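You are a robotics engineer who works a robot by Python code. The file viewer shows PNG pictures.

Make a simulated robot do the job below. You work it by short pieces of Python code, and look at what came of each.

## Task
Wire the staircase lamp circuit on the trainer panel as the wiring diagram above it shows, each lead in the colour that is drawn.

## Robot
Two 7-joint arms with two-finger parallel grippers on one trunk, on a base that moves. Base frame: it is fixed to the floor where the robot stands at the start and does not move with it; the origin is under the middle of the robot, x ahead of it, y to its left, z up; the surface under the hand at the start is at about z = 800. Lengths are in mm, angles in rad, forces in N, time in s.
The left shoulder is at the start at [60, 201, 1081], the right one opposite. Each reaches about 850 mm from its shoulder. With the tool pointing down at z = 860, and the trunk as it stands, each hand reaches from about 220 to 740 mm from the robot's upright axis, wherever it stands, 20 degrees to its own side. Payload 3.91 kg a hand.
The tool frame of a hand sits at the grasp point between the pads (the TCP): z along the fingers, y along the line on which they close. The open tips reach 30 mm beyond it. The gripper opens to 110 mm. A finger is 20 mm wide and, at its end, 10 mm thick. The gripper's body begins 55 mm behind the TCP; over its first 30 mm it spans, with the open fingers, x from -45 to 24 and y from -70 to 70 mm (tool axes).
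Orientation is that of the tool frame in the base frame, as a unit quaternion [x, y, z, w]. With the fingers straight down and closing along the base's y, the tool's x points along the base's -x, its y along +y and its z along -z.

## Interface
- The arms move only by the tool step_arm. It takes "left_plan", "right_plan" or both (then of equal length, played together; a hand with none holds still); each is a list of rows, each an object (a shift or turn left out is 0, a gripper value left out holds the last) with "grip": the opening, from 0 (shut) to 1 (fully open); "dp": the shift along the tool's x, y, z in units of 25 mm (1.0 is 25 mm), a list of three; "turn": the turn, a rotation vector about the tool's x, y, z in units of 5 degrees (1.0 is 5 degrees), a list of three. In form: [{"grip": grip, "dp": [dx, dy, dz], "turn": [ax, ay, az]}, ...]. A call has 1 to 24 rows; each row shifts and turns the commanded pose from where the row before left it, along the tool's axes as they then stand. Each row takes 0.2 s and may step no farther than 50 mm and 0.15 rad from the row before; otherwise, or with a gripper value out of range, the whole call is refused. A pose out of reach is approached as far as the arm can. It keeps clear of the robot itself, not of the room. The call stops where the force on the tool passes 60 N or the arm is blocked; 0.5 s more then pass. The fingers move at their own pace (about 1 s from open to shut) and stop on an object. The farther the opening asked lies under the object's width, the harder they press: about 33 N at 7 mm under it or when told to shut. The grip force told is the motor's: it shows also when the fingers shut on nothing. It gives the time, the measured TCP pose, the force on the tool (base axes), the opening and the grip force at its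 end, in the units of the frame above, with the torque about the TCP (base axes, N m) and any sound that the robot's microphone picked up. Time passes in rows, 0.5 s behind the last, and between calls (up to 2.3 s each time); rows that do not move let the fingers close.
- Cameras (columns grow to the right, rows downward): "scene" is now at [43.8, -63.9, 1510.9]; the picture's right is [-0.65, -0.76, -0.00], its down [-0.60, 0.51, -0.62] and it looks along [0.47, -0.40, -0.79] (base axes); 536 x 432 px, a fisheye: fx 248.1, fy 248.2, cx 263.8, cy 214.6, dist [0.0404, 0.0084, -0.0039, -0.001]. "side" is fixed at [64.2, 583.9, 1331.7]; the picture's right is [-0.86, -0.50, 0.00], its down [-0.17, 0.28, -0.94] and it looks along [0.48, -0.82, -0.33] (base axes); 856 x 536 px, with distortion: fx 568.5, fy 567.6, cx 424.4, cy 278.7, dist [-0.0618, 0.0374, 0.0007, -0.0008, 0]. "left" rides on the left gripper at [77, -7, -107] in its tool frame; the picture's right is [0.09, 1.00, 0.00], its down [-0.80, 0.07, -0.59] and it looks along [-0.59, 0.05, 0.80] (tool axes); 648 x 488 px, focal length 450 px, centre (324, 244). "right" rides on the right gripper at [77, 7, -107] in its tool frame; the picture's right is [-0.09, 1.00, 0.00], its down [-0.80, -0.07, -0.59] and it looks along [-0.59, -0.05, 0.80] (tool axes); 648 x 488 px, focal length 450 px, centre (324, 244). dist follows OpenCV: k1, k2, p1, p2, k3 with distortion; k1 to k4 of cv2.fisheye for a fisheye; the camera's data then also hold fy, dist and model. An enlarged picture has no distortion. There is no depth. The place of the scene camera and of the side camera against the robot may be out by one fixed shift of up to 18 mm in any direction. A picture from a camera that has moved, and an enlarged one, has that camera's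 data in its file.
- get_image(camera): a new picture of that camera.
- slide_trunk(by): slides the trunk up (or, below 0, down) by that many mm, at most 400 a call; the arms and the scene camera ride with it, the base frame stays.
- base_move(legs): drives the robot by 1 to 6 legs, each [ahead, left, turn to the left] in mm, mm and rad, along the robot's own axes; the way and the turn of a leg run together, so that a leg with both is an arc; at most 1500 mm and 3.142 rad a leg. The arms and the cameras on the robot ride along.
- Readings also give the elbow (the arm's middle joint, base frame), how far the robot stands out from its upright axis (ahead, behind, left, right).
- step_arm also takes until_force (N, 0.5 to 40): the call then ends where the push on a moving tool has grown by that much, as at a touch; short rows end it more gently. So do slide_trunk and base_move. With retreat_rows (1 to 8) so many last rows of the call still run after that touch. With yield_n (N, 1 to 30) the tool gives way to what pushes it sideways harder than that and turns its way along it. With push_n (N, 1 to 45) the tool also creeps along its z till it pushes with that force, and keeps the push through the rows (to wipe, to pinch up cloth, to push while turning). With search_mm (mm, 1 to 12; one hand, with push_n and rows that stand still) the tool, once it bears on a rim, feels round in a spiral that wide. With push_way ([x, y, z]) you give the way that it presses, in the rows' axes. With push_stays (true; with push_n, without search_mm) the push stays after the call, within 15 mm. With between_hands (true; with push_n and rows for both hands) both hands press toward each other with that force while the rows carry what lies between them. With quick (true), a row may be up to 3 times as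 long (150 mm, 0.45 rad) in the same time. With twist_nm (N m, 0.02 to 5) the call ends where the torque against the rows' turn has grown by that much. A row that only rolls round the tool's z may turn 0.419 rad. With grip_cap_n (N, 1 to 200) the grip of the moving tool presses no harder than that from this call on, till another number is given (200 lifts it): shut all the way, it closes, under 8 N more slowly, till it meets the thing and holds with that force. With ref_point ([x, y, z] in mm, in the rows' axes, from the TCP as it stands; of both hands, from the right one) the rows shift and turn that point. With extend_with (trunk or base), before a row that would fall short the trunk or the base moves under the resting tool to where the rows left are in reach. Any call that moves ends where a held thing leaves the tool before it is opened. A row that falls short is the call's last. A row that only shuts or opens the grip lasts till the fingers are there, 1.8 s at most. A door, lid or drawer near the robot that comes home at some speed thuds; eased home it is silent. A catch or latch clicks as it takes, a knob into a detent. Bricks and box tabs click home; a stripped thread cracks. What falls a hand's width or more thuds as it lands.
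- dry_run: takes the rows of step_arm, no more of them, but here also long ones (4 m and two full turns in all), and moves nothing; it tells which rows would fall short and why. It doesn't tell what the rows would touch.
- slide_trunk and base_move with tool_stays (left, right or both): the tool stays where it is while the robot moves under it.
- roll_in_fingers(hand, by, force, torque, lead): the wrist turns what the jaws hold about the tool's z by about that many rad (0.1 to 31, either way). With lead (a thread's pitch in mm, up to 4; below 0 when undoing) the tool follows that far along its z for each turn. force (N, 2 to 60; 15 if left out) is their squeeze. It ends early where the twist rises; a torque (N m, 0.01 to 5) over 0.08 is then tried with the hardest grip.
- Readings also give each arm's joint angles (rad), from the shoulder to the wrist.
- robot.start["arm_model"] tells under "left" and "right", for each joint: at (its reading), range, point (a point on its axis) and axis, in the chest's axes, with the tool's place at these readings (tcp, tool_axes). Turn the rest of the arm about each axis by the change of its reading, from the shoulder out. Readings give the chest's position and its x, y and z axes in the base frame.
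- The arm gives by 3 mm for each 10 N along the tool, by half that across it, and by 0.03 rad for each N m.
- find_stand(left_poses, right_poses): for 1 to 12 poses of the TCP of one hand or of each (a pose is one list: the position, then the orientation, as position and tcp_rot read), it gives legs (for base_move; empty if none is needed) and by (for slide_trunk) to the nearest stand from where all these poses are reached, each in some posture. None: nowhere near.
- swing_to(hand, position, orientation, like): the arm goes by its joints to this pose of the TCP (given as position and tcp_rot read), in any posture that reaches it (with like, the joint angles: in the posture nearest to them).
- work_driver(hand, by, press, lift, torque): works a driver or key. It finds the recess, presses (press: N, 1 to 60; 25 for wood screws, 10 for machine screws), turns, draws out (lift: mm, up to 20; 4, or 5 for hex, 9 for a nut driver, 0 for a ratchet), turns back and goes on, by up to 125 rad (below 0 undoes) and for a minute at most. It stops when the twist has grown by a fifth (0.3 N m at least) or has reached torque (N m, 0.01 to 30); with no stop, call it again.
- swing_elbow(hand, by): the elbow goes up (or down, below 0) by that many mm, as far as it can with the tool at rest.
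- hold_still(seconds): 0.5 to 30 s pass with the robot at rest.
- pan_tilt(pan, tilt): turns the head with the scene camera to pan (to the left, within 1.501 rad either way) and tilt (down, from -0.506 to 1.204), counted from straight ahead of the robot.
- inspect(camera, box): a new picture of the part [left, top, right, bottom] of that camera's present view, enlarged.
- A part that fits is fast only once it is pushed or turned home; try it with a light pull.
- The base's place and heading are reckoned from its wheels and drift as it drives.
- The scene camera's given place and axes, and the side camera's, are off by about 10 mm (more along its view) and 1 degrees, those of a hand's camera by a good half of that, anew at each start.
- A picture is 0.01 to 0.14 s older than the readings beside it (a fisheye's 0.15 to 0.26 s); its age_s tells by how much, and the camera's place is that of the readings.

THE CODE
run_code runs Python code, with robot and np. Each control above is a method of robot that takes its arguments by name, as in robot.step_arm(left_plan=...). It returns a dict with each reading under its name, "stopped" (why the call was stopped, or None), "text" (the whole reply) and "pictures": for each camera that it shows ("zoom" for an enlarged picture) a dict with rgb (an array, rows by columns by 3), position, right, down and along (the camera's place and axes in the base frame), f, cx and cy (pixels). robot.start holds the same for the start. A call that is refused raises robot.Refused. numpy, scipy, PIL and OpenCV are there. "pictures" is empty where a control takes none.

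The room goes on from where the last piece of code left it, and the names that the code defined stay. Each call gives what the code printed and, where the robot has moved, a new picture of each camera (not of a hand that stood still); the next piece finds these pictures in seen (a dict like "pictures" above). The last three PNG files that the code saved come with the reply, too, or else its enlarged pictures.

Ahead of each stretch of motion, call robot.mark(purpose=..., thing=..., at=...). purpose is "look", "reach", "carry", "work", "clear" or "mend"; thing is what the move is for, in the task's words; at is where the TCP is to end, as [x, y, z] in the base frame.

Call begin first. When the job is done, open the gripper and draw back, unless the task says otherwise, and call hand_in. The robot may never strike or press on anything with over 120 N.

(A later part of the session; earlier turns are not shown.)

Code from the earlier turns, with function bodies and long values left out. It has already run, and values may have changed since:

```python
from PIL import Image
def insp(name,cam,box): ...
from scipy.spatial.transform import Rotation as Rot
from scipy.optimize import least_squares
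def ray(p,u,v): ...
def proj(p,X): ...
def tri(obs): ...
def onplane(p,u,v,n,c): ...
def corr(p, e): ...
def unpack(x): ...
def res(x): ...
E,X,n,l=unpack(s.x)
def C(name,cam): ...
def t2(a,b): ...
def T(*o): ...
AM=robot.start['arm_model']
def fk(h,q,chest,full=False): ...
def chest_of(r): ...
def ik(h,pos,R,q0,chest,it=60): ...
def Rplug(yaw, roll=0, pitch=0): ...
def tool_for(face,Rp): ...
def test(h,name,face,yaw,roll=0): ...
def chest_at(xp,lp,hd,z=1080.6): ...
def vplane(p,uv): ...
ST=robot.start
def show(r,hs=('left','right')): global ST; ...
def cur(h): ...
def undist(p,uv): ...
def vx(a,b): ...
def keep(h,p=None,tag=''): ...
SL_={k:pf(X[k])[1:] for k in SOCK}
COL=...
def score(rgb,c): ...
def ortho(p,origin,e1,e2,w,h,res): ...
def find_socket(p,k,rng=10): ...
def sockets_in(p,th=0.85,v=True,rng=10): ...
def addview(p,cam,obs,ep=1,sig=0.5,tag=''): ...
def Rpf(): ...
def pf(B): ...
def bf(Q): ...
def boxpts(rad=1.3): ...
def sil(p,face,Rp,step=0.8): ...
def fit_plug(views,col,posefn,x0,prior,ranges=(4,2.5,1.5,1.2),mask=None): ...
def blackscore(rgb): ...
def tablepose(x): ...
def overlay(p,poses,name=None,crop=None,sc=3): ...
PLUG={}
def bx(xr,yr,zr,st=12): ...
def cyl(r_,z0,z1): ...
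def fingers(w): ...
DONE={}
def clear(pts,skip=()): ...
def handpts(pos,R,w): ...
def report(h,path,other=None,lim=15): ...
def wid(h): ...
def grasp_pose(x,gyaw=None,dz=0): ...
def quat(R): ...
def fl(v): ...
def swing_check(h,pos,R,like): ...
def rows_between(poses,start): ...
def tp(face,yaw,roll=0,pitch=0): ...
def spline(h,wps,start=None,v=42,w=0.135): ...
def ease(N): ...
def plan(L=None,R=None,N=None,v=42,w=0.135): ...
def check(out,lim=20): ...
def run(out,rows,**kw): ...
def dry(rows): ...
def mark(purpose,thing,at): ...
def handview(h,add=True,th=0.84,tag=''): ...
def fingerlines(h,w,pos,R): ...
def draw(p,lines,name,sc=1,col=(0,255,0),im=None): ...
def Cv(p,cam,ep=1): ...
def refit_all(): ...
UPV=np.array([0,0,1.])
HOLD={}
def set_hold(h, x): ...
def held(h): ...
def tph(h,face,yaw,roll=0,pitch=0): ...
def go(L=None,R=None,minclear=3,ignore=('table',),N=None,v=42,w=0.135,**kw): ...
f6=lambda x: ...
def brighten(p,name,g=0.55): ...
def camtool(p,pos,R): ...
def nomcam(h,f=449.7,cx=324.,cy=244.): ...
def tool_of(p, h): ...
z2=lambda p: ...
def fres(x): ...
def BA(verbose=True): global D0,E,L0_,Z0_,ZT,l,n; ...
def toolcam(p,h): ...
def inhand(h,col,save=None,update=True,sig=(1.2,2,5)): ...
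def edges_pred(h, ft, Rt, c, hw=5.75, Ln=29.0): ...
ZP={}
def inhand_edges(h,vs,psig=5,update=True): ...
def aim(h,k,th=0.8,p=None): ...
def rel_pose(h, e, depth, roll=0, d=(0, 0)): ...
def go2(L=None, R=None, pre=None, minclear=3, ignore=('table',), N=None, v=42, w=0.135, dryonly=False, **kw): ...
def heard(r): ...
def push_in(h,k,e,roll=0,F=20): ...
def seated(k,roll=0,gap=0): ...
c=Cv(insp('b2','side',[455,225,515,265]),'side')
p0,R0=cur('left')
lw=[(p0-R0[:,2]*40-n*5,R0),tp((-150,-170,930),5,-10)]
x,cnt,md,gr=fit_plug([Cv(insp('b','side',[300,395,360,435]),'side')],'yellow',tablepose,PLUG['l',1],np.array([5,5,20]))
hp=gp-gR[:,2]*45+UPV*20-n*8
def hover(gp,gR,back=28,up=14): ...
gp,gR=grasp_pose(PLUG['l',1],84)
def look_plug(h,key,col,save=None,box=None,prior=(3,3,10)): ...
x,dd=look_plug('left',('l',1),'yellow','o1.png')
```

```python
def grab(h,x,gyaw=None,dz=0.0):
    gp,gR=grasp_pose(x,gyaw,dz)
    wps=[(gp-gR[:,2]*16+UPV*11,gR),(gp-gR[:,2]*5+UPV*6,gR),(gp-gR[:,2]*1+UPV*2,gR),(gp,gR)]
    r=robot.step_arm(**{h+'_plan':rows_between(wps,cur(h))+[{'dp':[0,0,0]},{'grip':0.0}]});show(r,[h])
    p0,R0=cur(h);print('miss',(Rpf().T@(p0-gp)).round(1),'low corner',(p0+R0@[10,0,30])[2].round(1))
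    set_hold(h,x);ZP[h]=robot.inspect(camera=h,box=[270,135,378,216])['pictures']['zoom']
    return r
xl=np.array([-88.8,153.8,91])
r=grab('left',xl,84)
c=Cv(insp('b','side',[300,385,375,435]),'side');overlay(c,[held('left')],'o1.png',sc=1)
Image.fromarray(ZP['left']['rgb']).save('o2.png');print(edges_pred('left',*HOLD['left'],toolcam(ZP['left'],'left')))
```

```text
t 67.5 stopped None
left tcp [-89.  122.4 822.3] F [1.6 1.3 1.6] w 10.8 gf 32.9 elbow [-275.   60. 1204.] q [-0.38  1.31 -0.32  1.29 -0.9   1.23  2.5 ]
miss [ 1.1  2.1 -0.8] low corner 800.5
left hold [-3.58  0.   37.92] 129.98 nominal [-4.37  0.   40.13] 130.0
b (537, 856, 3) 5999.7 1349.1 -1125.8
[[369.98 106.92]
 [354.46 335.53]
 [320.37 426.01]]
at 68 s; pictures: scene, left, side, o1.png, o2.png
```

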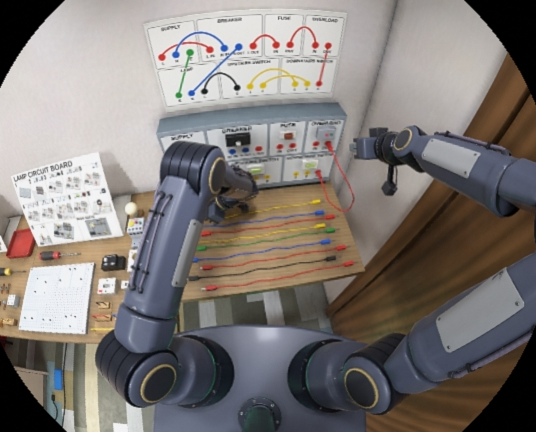

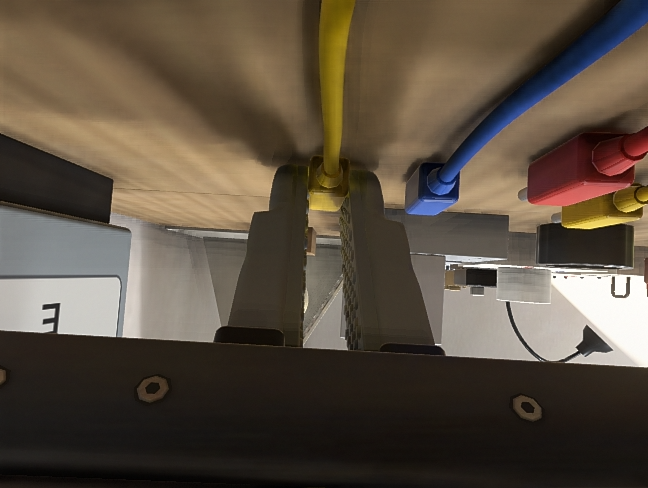

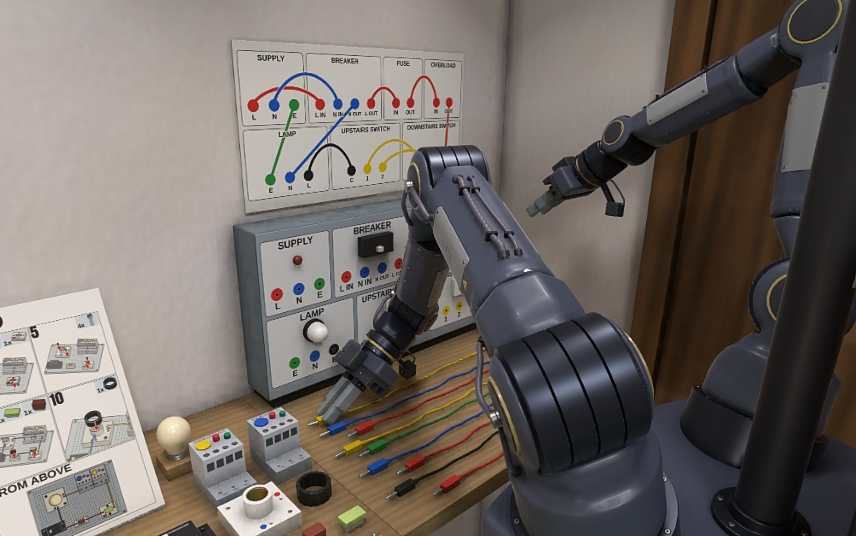

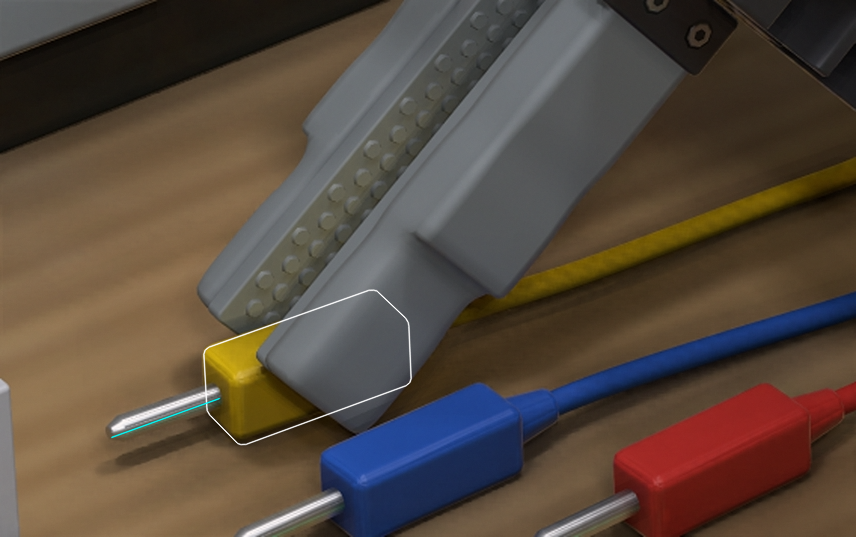

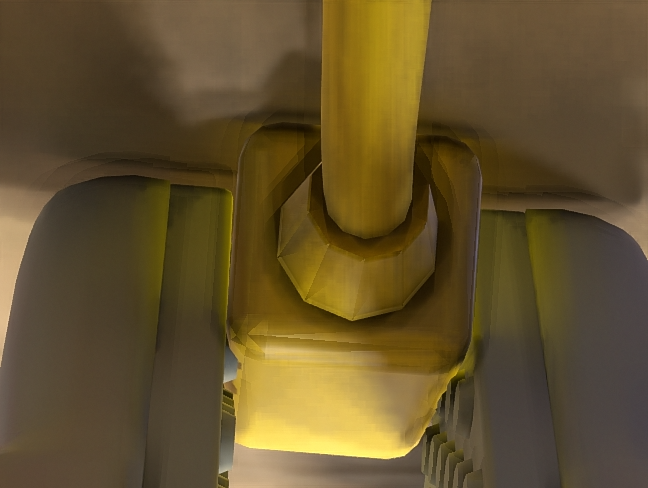

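```python
inhand_edges('left',[129,345,452])
PLUG['r',1]=np.array([-79.5,-297.3,-87.5])
gp,gR=grasp_pose(PLUG['r',1],-82);report('right',[(gp,gR,24)],None,30)
lw=[tph('left',(-90,143,825),78),tph('left',(-85,100,865),48),tph('left',(-78,62,885),24)]
rw=[tp((-125,-265,1010),-12)+(24,),tp((-100,-245,900),-50)+(24,),(hover(gp,gR),gR,24)]
mark('reach','right plug of the first yellow lead',gp)
r=go2(L=lw,R=rw,v=35)
x,dd=look_plug('right',('r',1),'yellow','o1.png')
```

```text
left along,up,nose-down [ 0.51  1.06 -1.43] pred [[368.0, 127.0], [353.0, 353.0], [318.0, 452.0]]
right clearances {'dnsw': (24.8, 0), 'table': (3.3, 0)}
left clearances {'lamp': (12.1, 0), 'table': (12.1, 0), 'other': (-23.6, 11)}
right clearances {'other': (-23.6, 11)}
Traceback (most recent call last):
  File "code55", line 8, in <module>
    r=go2(L=lw,R=rw,v=35)
  File "code46", line 16, in go2
    if bad: raise RuntimeError(f'not moved: {h} row {i} {bad}')
            ^^^^^^^^^^^^^^^^^^^^^^^^^^^^^^^^^^^^^^^^^^^^^^^^^^^
RuntimeError: not moved: left row 7 {'other': -9.5}
at 68 s; pictures: none, as the robot has not moved
```

```python
LAG={}
def plan(L=None,R=None,N=None,v=42,w=0.135):
    S={h:spline(h,x,None,v,w) for h,x in(('left',L),('right',R)) if x}
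    out={}
    for h,s_ in S.items():
        M=N or int(np.ceil(s_[1]+1.5))
        while True:
            o=[s_[0](u*s_[1]) for u in ease(M)];rs=rows_between(o,cur(h))
            if all(np.linalg.norm(r_['dp'])*25<49 and np.radians(np.linalg.norm(r_['turn'])*5)<0.148 for r_ in rs): break
            M+=1
        out[h]=[s_[0](0.)]*LAG.get(h,0)+o
    M=max(len(o) for o in out.values())
    for h in out: out[h]=out[h]+[out[h][-1]]*(M-len(out[h]))
    rows={h:rows_between([p_ if S[h][2] else p_[:2] for p_ in out[h]],cur(h)) for h in out}
    return out,rows
LAG={'right':3}
out,rows=plan(lw,rw,None,35);check(out,40);print(len(rows['left']))
r=go2(L=lw,R=rw,v=35);LAG={}
x,dd=look_plug('right',('r',1),'yellow','o1.png')
```

```text
left clearances {'lamp': (12.6, 0), 'table': (16.5, 0), 'other': (-22.1, 12)}
right clearances {'upsw': (37.3, 16), 'dnsw': (30.0, 16), 'panel': (33.7, 16), 'table': (35.3, 16), 'plugDC': (36.5, 16), 'other': (-22.1, 12)}
17
left clearances {'lamp': (12.6, 0), 'other': (-22.1, 12)}
right clearances {'other': (-22.1, 12)}
Traceback (most recent call last):
  File "code56", line 19, in <module>
    r=go2(L=lw,R=rw,v=35);LAG={}
  File "code46", line 16, in go2
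    if bad: raise RuntimeError(f'not moved: {h} row {i} {bad}')
            ^^^^^^^^^^^^^^^^^^^^^^^^^^^^^^^^^^^^^^^^^^^^^^^^^^^
RuntimeError: not moved: left row 10 {'other': -11.5}
at 68 s; pictures: none, as the robot has not moved
```

```python
lw=[tph('left',(-92,143,825),78),tph('left',(-88,105,860),45),tph('left',(-78,68,878),8)]
rw=[tp((-125,-295,1010),-12)+(24,),tp((-95,-270,905),-48)+(24,),(hover(gp,gR),gR,24)]
LAG={'right':2}
r=go2(L=lw,R=rw,v=35);LAG={}
x,dd=look_plug('right',('r',1),'yellow','o1.png')
```

```text
left clearances {'lamp': (13.3, 0), 'other': (4.5, 13)}
right clearances {'other': (4.5, 13)}
t 73.8 stopped None
left tcp [-110.5   61.4  897.7] F [-0.3  0.7 -1.1] w 10.8 gf 33.0 elbow [-310.  191. 1309.] q [-0.16  0.83  0.09  2.07 -2.2   0.89  2.47]
right tcp [ -87.6 -242.   856.7] F [ 0.3  0.2 -0.1] w 24.6 gf 0.0 elbow [-374.   10. 1128.] q [-0.87  1.7  -1.22  1.18  0.16  0.91  1.65]
left rows 16 miss [-1.4 -2.2 -1.2] [-0.07 -0.14 -0.16]
right rows 16 miss [-2.2  0.6  1.6] [-0.16  0.35  0.23]
('r', 1) was [ -79.5 -297.3  -87.5] now [ -76.08 -299.05  -71.79] [31] 0.08 -0.55 reading-picture [-0.59  1.06  0.89]
at 74 s; pictures: scene, right, left, side, o1.png
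```

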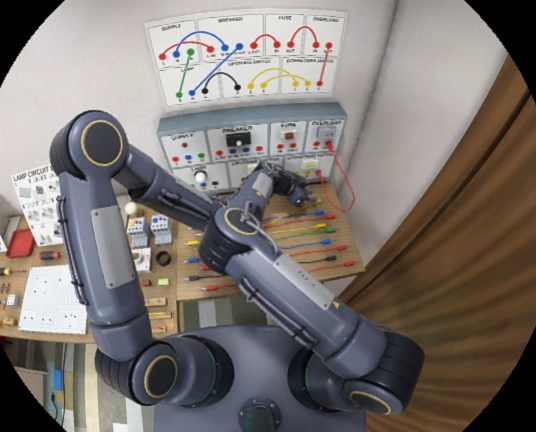

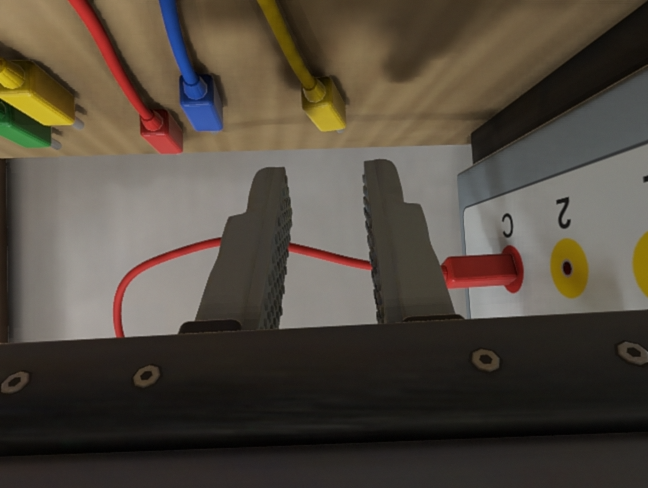

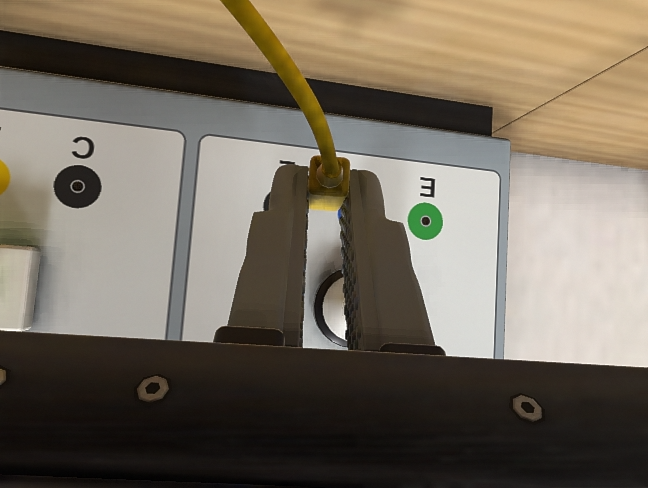

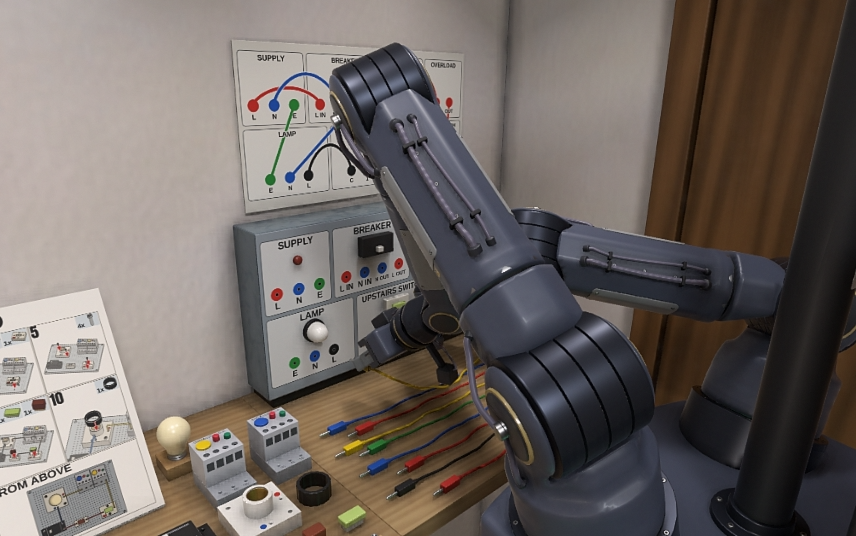

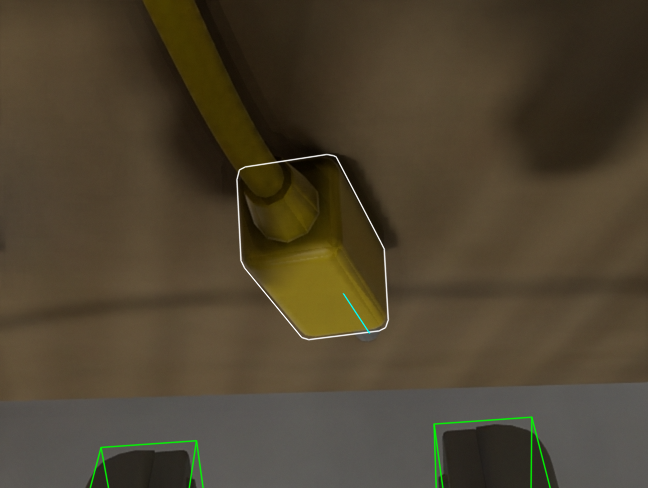

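```python
xr=np.array([-76.6,-297.6,-72])
gp,gR=grasp_pose(xr,-77,0.3)
print(robot.dry_run(right_plan=rows_between([(gp,gR)],cur('right')))['text'])
r=grab('right',xr,-77,0.3)
print(edges_pred('right',*HOLD['right'],toolcam(ZP['right'],'right')))
ZP['left']=robot.inspect(camera='left',box=[270,135,378,216])['pictures']['zoom']
```

```text
every row is in reach
t 75.8 stopped None
right tcp [ -85.6 -265.7  823.3] F [0.9 0.4 0.7] w 11.0 gf 32.4 elbow [-367.    1. 1112.] q [-0.84  1.73 -1.2   1.23  0.16  0.74  1.62]
miss [ 0.1 -0.3 -0.1] low corner 801.4
right hold [-4.02  0.   39.97] 130.02 nominal [-4.37  0.   40.13] 130.0
[[310.54  74.25]
 [323.14 288.73]
 [348.15 381.01]]
at 76 s; pictures: scene, right, side, 151_zoom.png, 152_zoom.png
```

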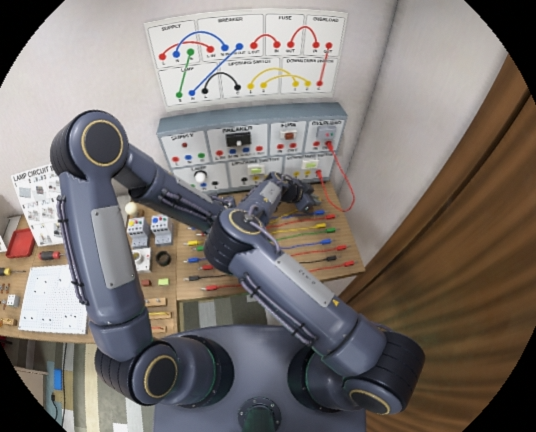

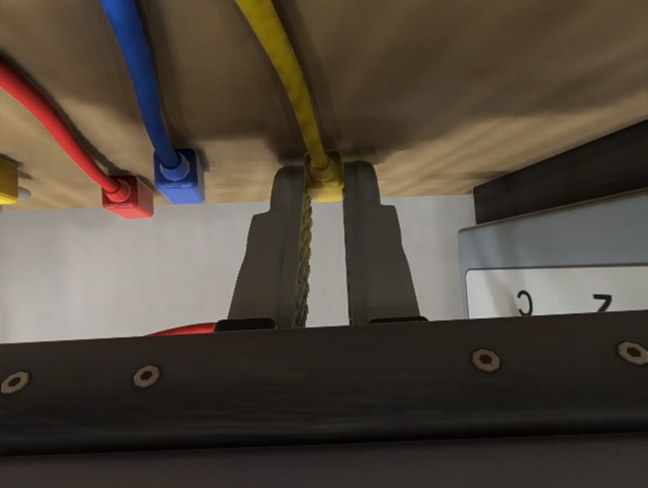

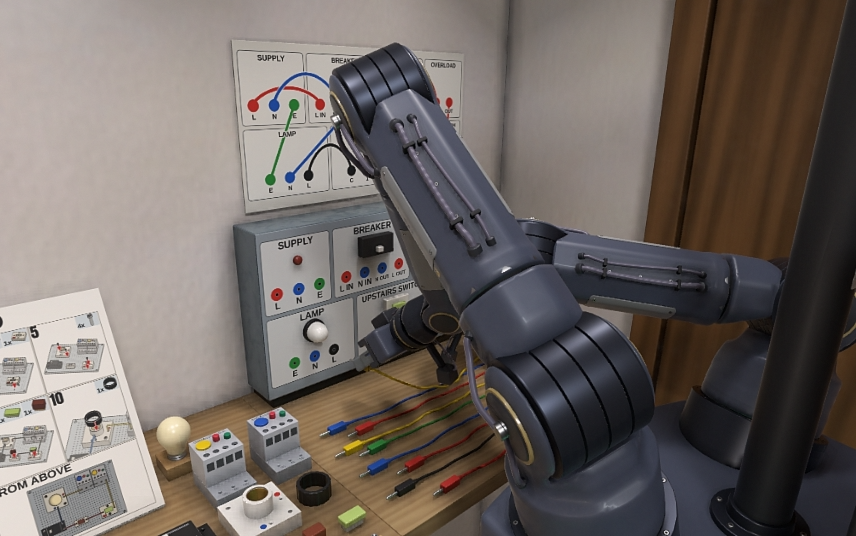

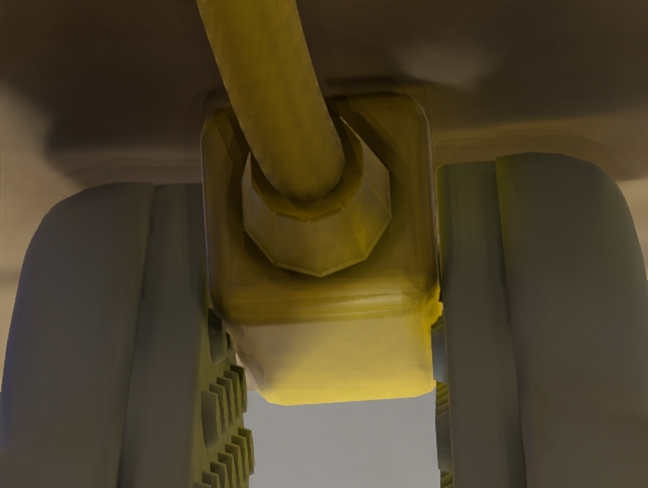

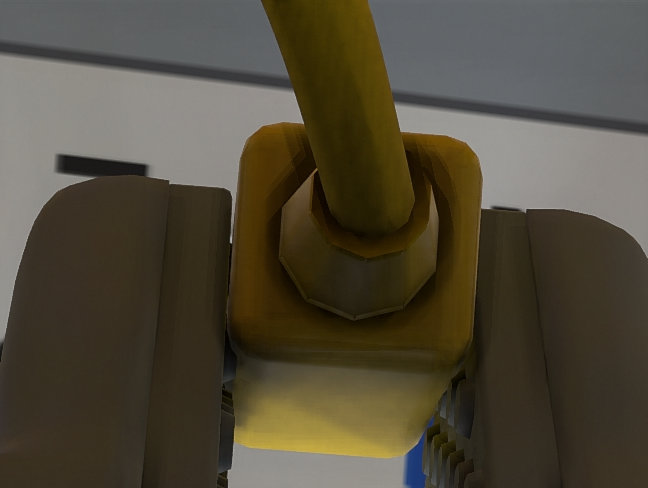

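```python
inhand_edges('right',[99,314,402]);inhand_edges('left',[129,355,452])
rw=[tph('right',(-80,-275,825),-70),tph('right',(-72,-240,860),-35),tph('right',(-55,-224,870),-3),tph('right',(-36,*SL_['D1']),0)]
lw=[tph('left',(-68,0,875),3),tph('left',(-55,-65,871),0),tph('left',(-40,*SL_['U1']),0)]
LAG={'left':4}
mark('carry','first yellow lead to upstairs 1 and downstairs 1',tph('right',(0,*SL_['D1']),0)[0])
r=go2(L=lw,R=rw,v=30);LAG={}
er=aim('right','D1');el=aim('left','U1')
```

```text
right along,up,nose-down [ 0.05  1.28 -0.02] pred [[312.0, 99.0], [325.0, 314.0], [349.0, 402.0]]
left along,up,nose-down [0.04 0.06 0.24] pred [[368.0, 129.0], [353.0, 356.0], [318.0, 452.0]]
left clearances {'other': (-1.9, 6)}
right clearances {'table': (14.6, 0), 'other': (-1.9, 6)}
t 78.7 stopped None
left tcp [-71.8 -78.7 891.2] F [ 0.7 -0.5 -0.9] w 10.8 gf 32.6 elbow [-290.  111. 1268.] q [-0.32  1.06  0.15  1.69 -2.    0.85  2.2 ]
right tcp [ -68.1 -222.6  892.9] F [-0.4  0.3 -0.6] w 11.0 gf 32.7 elbow [-375.  -89. 1266.] q [-0.74  1.2  -0.94  1.78 -0.61 -0.54  0.97]
left rows 12 miss [-0.3  0.5  0.6] [-0.24  0.07 -0.21]
right rows 12 miss [ 1.1 -1.4  1.8] [ 0.05 -0.06 -0.17]
D1 seen [('U2', [-0.1, -1.1])] face rel. socket (picture) [-34.77  -1.04  -0.2 ] (reading) [-34.84  -1.47   1.81]
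U1 seen [('LL', [-1.2, -0.2]), ('U2', [0.4, -0.1])] face rel. socket (picture) [-39.61   0.83   0.49] (reading) [-40.34   0.33   0.6 ]
at 79 s; pictures: scene, right, left, side
```

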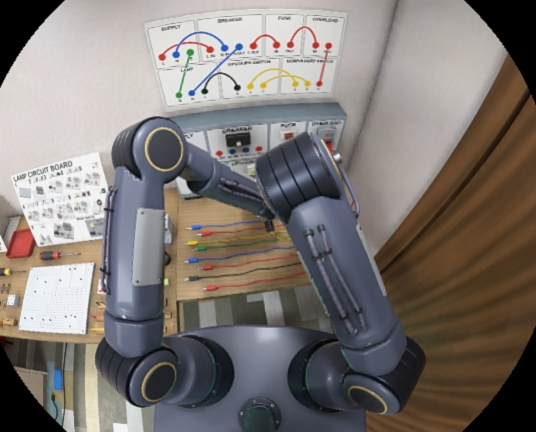

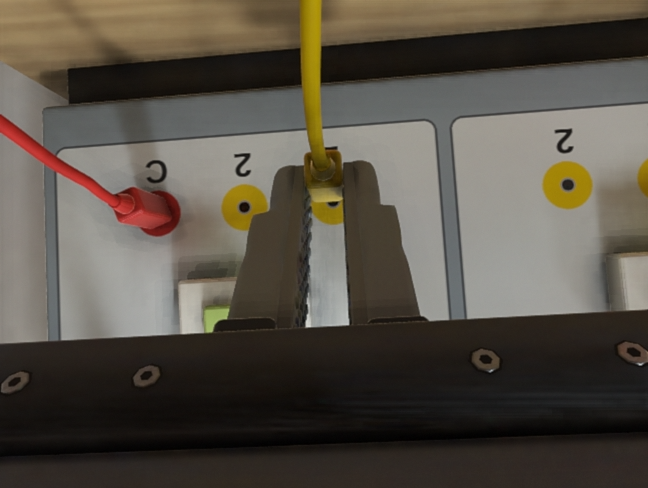

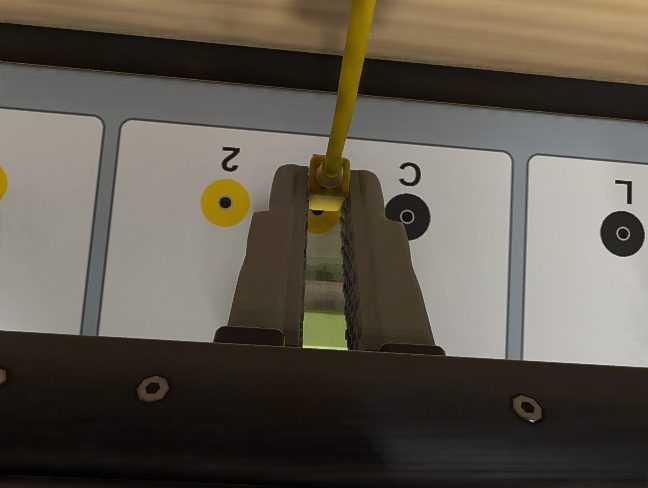

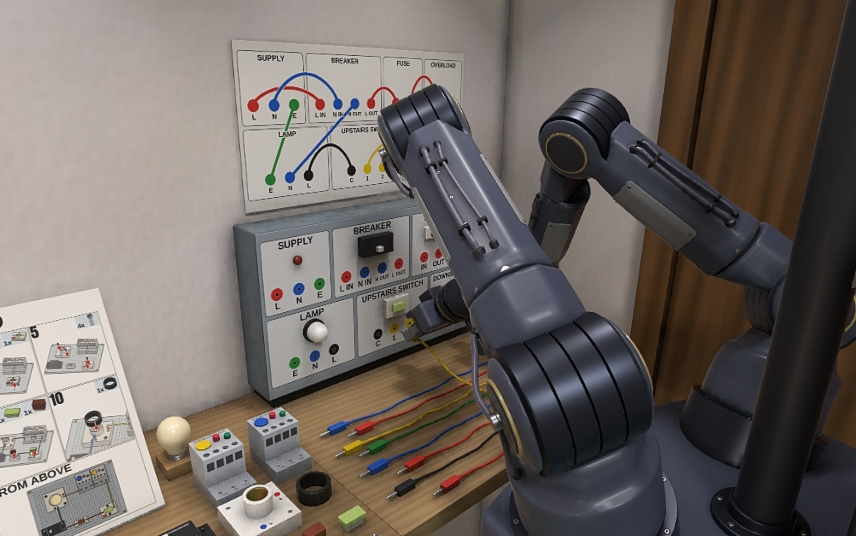

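```python
def push_in(h,k,e,roll=0,F=20,d=(0,0)):
    xs=[-36,-31,-26.5,-23,-20.5,-18,-15,-12,-9,-6,-3.5,-1.5,0.5,2.5,4.5,6.5,8]
    wps=[rel_pose(h,e,x,roll,d) for x in xs if x>e[0]+1]
    mark('work',f'{COL[k]} plug into {NAME[k]}',rel_pose(h,e,0,roll)[0])
    r=robot.step_arm(**{h+'_plan':rows_between(wps,cur(h))},until_force=F);show(r,[h])
    dd=pf(held(h)[0])-np.r_[0,SL_[k]];print(k,'face rel socket',dd,heard(r))
    ok=any('snap' in t for t in heard(r)) and dd[0]>-6
    if ok: DONE[k]=COL[k]
    return ok
NAME={'SL':'supply L','SN':'supply N','SE':'supply E','BLI':'breaker L IN','BNI':'breaker N IN','BNO':'breaker N OUT','BLO':'breaker L OUT','FI':'fuse IN','FO':'fuse OUT','OI':'overload IN','OO':'overload OUT','LE':'lamp E','LN':'lamp N','LL':'lamp L','UC':'upstairs switch C','U1':'upstairs switch 1','U2':'upstairs switch 2','D1':'downstairs switch 1','D2':'downstairs switch 2','DC':'downstairs switch C'}
ok=push_in('right','D1',er,d=(0,0.3))
if ok:
    el=aim('left','U1');ok=push_in('left','U1',el)
```

```text
t 82.5 stopped stopped in row 16 (right hand): the force on the tool changed by as much as was asked; the commanded pose now lies on the row's line, as far along as the tool got
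right tcp [ -35.1 -220.9  892.4] F [-3.9 -1.1  2.5] w 11.0 gf 33.2 elbow [-364. -104. 1258.] q [-0.68  1.2  -0.89  1.65 -0.69 -0.45  1.02]
D1 face rel socket [-1.85  0.18  1.24] ['heard: snap']
U1 seen [('LL', [-1.2, -0.3]), ('U2', [0.4, -0.1])] face rel. socket (picture) [-39.53   0.94   0.54] (reading) [-40.28   0.56   0.59]
t 86.5 stopped stopped in row 17 (left hand): the force on the tool changed by as much as was asked; the commanded pose now lies on the row's line, as far along as the tool got
left tcp [-33.3 -79.9 891. ] F [-3.5  1.   2.1] w 10.8 gf 32.8 elbow [-279.  115. 1255.] q [-0.29  1.09  0.14  1.55 -1.94  0.79  2.08]
U1 face rel socket [-1.95 -0.52  0.24] ['heard: snap']
at 87 s; pictures: scene, right, left, side
```

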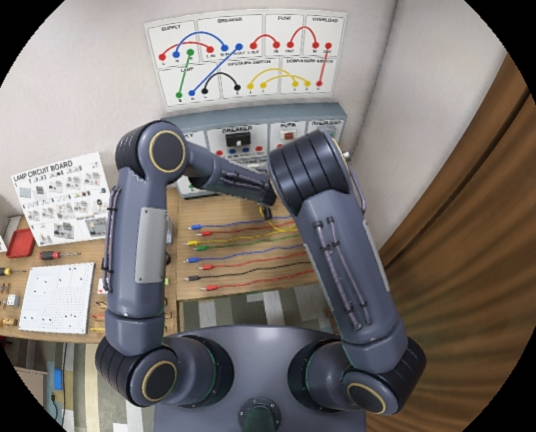

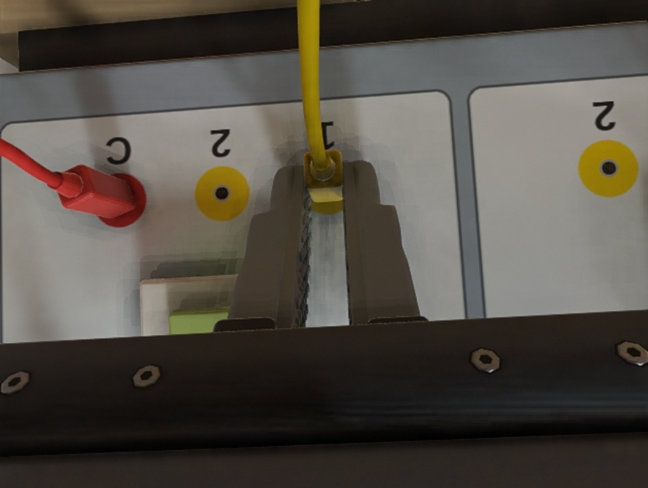

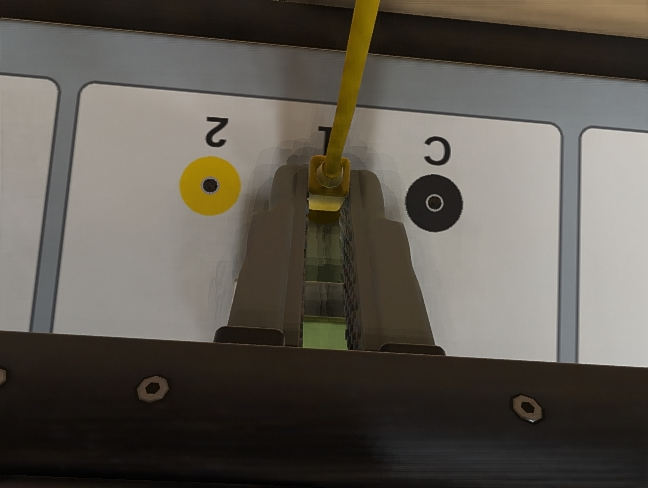

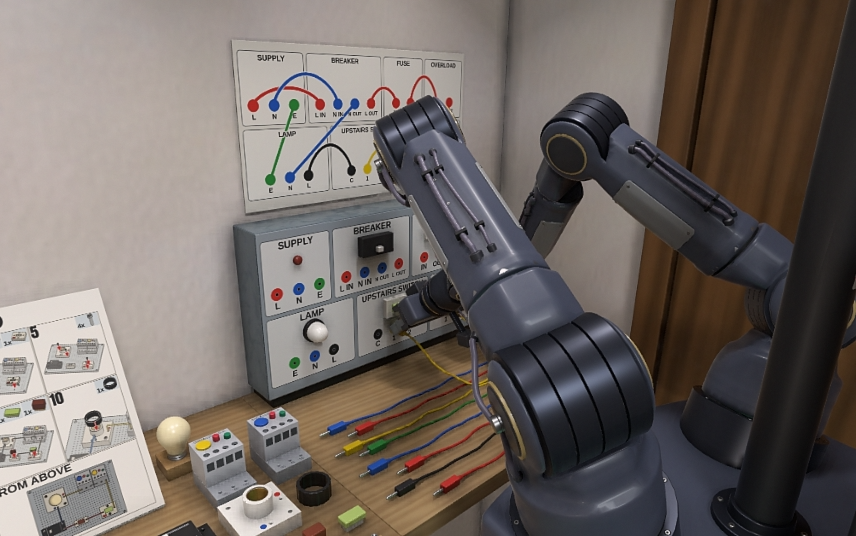

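```python
pl_,Rl=cur('left');pr_,Rr=cur('right')
PLUG['l',8]=np.array([-302.2,168.5,90.]);gp,gR=grasp_pose(PLUG['l',8],88)
lw=[(pl_-Rl[:,2]*45,Rl),tp((-140,20,945),25),tp((-255,125,880),72),(hover(gp,gR),gR)]
rw=[(pr_-Rr[:,2]*45,Rr),tp((-125,-250,960),-5)]
mark('reach','left plug of the black lead',gp)
r=go2(L=lw,R=rw,pre={'left':24,'right':24},v=38)
x,dd=look_plug('left',('l',8),'black','o1.png')
```

```text
left clearances {'upsw': (6.0, 0), 'plugU1': (4.3, 0), 'other': (2.9, 0)}
right clearances {'dnsw': (6.5, 0), 'plugD1': (4.6, 0), 'other': (2.9, 0)}
t 92.0 stopped None
left tcp [-302.8  116.5  853.4] F [ 0.  -1.  -0.5] w 23.7 gf 0.1 elbow [-347.   35. 1287.] q [-0.65  1.1  -0.22  1.99 -0.82  1.11  3.02]
right tcp [-158.8 -245.4  981.2] F [0.7 0.7 0. ] w 23.7 gf 0.0 elbow [-468. -107. 1359.] q [-0.97  0.86 -1.11  2.12 -0.71 -0.46  0.93]
left rows 17 miss [ 0.7  3.  -1.7] [-0.01 -0.41 -0.13]
right rows 17 miss [-0.4  1.7 -1.3] [-0.15  0.24  0.26]
('l', 8) was [-302.2  168.5   90. ] now [-300.72  166.06   90.  ] [42] 0.07 -0.46 reading-picture [0.33 2.16 0.86]
at 92 s; pictures: scene, right, left, side, o1.png
```

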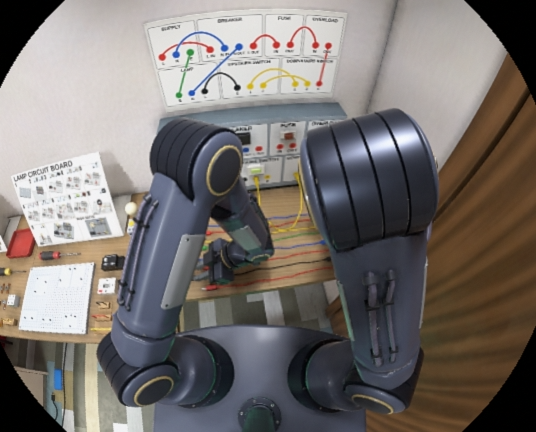

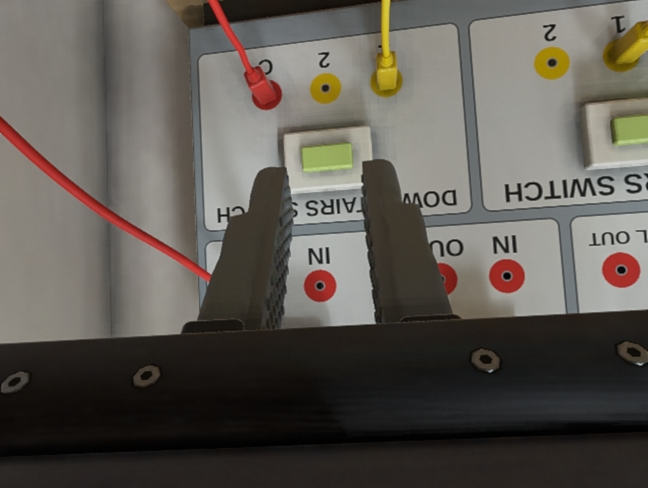

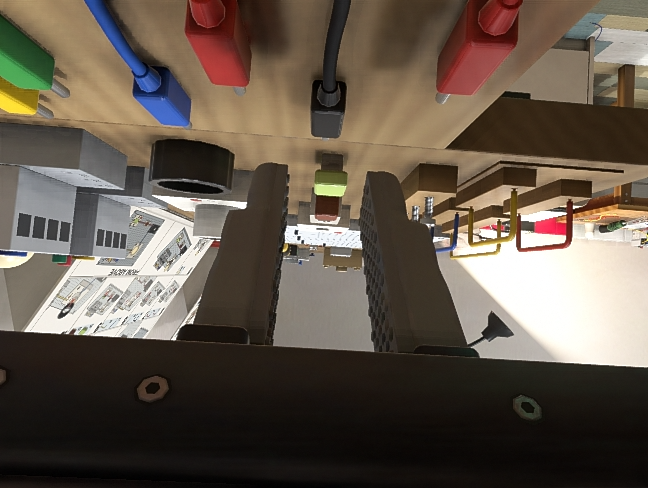

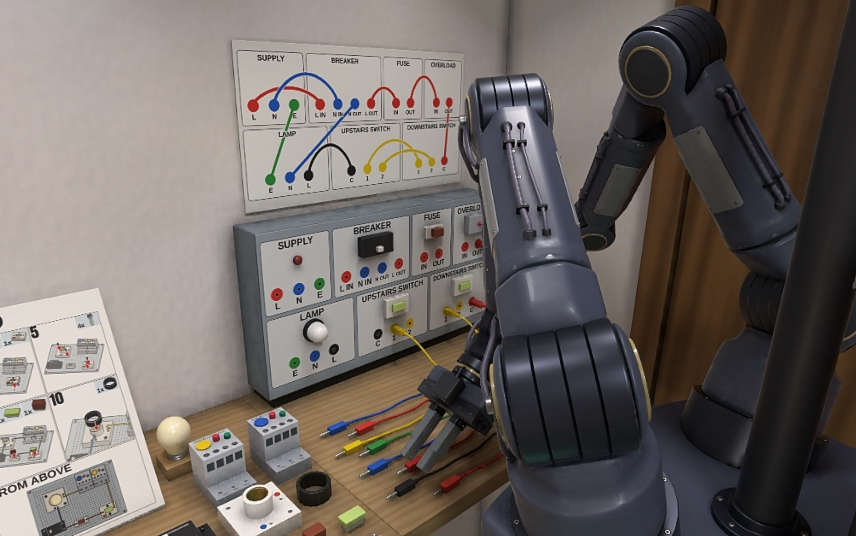

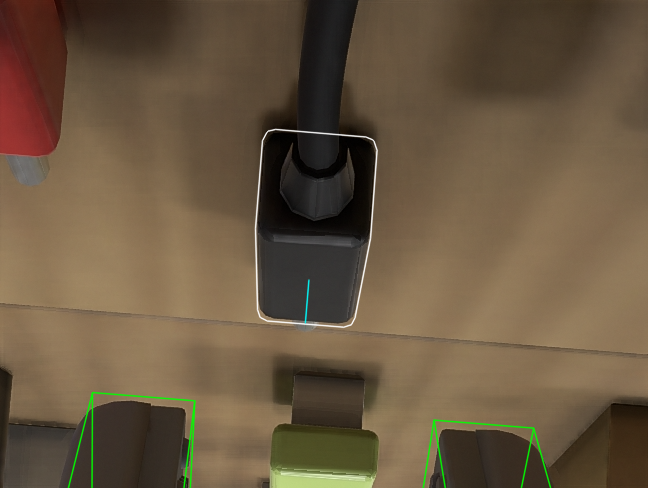

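```python
xl=np.array([-300.6,167.8,90])
gp,gR=grasp_pose(xl,86,0.5)
print(robot.dry_run(left_plan=rows_between([(gp,gR)],cur('left')))['text'])
r=grab('left',xl,86,0.5)
print(edges_pred('left',*HOLD['left'],toolcam(ZP['left'],'left')))
```

```text
every row is in reach
t 94.2 stopped None
left tcp [-301.4  133.2  821.7] F [ 0.4  0.1 -0.2] w 11.1 gf 32.8 elbow [-348.    3. 1264.] q [-0.7   1.2  -0.33  2.   -0.82  0.96  3.  ]
miss [ 0.2 -1.1 -1.9] low corner 799.8
left hold [-6.15  0.   40.01] 130.04 nominal [-4.37  0.   40.13] 130.0
[[364.09 136.24]
 [348.95 359.41]
 [316.45 444.4 ]]
at 94 s; pictures: scene, left, side, 170_zoom.png
```

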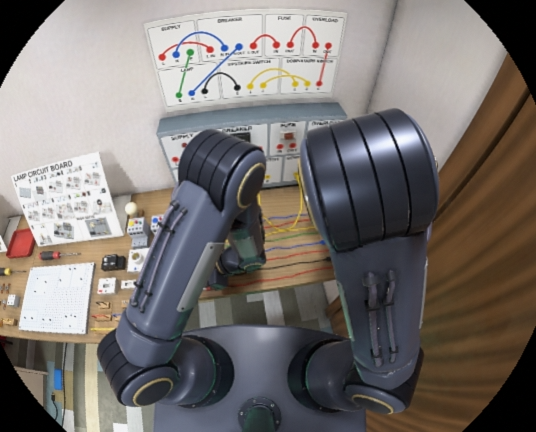

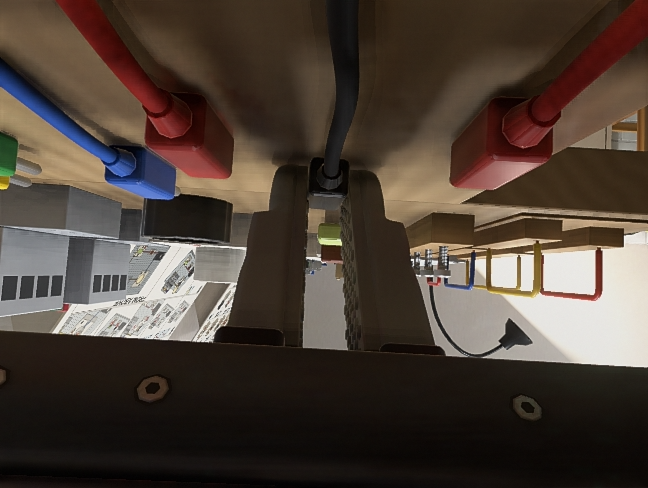

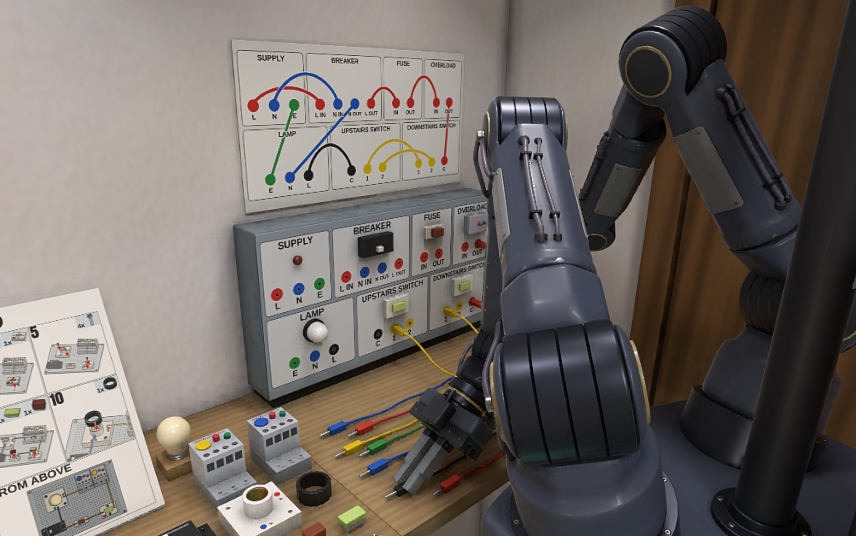

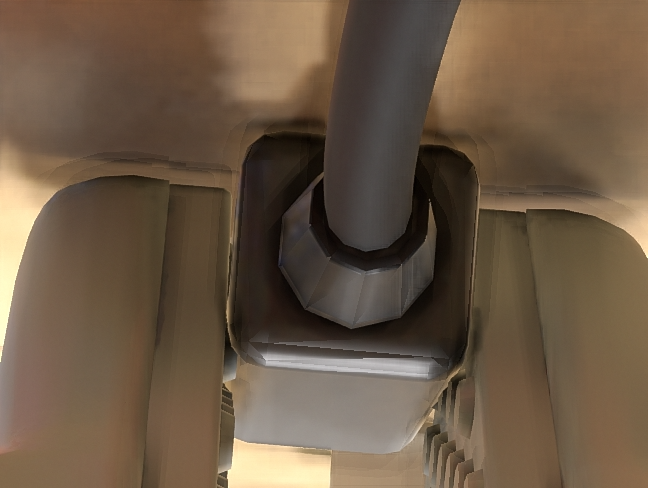

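```python
inhand_edges('left',[139,360,449])
lw=[tph('left',(-298,158,828),82),tph('left',(-225,105,862),42),tph('left',(-122,52,872),2)]
mark('carry','left plug of the black lead',lw[-1][0])
r=go2(L=lw,v=35)
def ik_elbow(h,pos,R,seed,el_l):
    ch=chest_of(ST);rg=np.array(AM[h]['range'])
    def f(q):
        p_,R_,pts,_=fk(h,q,ch,True)
        return np.r_[(p_-pos),300*Rot.from_matrix(R_@R.T).as_rotvec(),0.01*(pf(pts[3])[1]-el_l)]
    q0,e,_=ik(h,pos,R,seed,ch,100)
    so=least_squares(f,np.clip(q0,rg[:,0]+.06,rg[:,1]-.06),bounds=(rg[:,0]+.05,rg[:,1]-.05));return so.x
PLUG['r',8]=np.array([-302.3,-286.5,-90.])
x,cnt,md,gr=fit_plug([Cv(insp('a','scene',[300,235,360,280]),'scene')],'black',tablepose,PLUG['r',8],np.array([5,5,20]));print(x,cnt,md)
gp,gR=grasp_pose(PLUG['r',8],-84);hp=hover(gp,gR,28,20)
q1=ik_elbow('right',hp,gR,[0.1,1.24,0.3,2.07,1.45,-1.6,0],-260)
q1=swing_check('right',hp,gR,q1)
```

```text
left along,up,nose-down [ 0.08  0.16 -0.37] pred [[364.0, 139.0], [349.0, 361.0], [316.0, 449.0]]
left clearances {}
t 97.3 stopped None
left tcp [-157.7   52.4  895.8] F [ 0.4  0.2 -0.9] w 11.1 gf 32.8 elbow [-365.   89. 1336.] q [-0.63  0.87 -0.39  2.23 -2.42  0.72  2.93]
left rows 13 miss [-1.2  1.6  2.8] [ 0.1  -0.01 -0.2 ]
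a (536, 536, 3) 1999.5 -293.7 -96.4
[-298.22 -284.98  -78.83] [14] 0.20302685849037078
q1 [-0.17  1.09  0.32  2.03  1.66 -1.5  -0.13] 1.685510577659973e-15 elbow l range -260.00000000000534 -106.36441045180025
[[-160.0, -245.0, 983.0], [-131.0, -200.0, 961.0], [-121.0, -197.0, 944.0], [-144.0, -221.0, 916.0], [-210.0, -242.0, 880.0], [-306.0, -232.0, 861.0]]
right clearances {'table': (37.9, 18), 'other': (-8.8, 20)}
at 97 s; pictures: scene, left, side, 174_zoom.png
```

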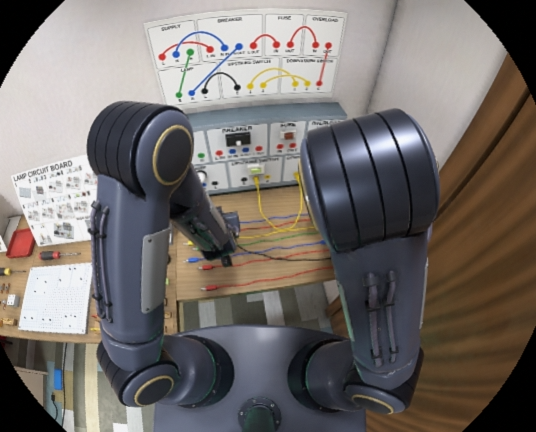

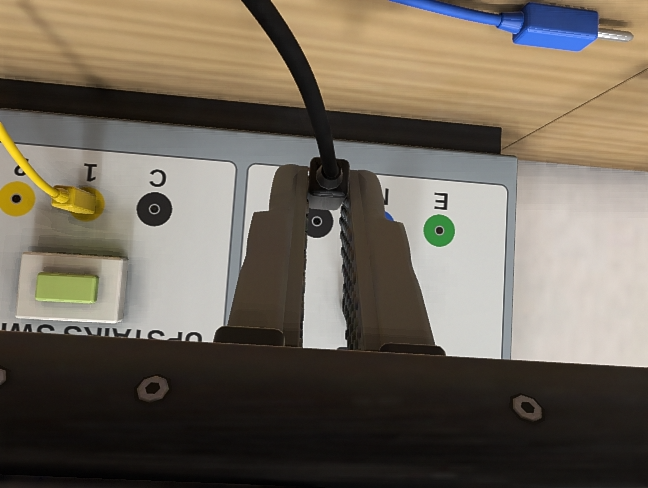

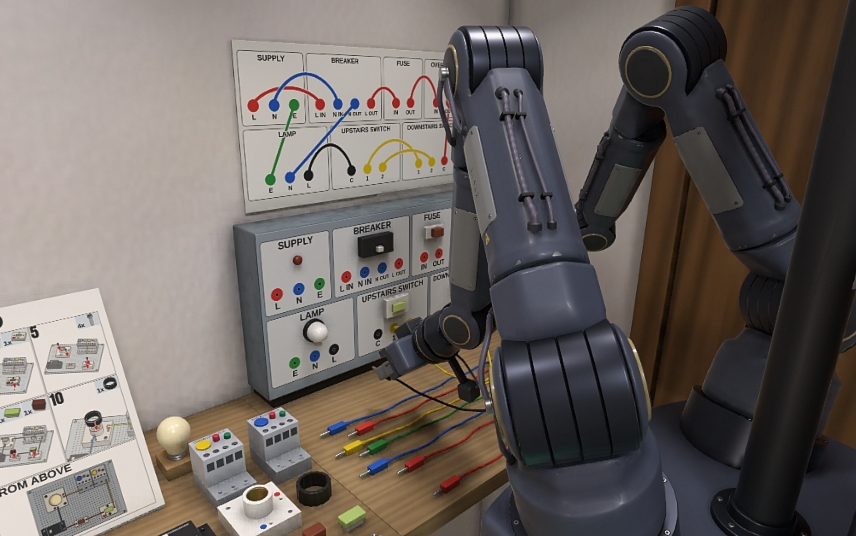

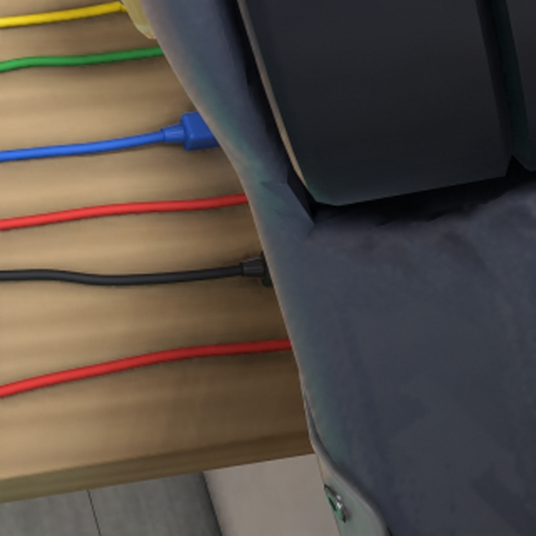

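```python
gp,gR=grasp_pose(PLUG['r',8],-88);hp=hover(gp,gR,6,32)
q1=ik_elbow('right',hp,gR,q1,-260)
q1=swing_check('right',hp,gR,q1)
mark('reach','right plug of the black lead',gp)
r=robot.swing_to(hand='right',position=fl(hp),orientation=quat(gR),like=fl(q1));show(r)
x,dd=look_plug('right',('r',8),'black','o1.png')
```

```text
q1 [-0.18  1.07  0.25  2.    1.7  -1.45 -0.14] 1.3340585728445461e-15 elbow l range -259.9999999999998 -106.36441045180025
[[-160.0, -245.0, 983.0], [-129.0, -208.0, 965.0], [-117.0, -211.0, 950.0], [-140.0, -239.0, 921.0], [-206.0, -262.0, 883.0], [-303.0, -248.0, 859.0]]
right clearances {'table': (38.1, 18), 'other': (5.6, 20)}
t 101.0 stopped None
left tcp [-157.5   52.5  895.9] F [ 0.4 -0.8  0.4] w 11.1 gf 33.3 elbow [-365.   89. 1336.] q [-0.63  0.88 -0.39  2.23 -2.42  0.72  2.93]
right tcp [-304.6 -248.8  859.9] F [-0.1 -0.1  0.1] w 23.7 gf 0.1 elbow [-350. -251. 1254.] q [-0.21  1.06  0.23  2.    1.71 -1.43 -0.14]
('r', 8) was [-302.3 -286.5  -90. ] now [-299.27 -297.38  -84.83] [34] 0.17 -0.22 reading-picture [-1.76 -1.35  0.98]
at 101 s; pictures: scene, right, side, o1.png
```

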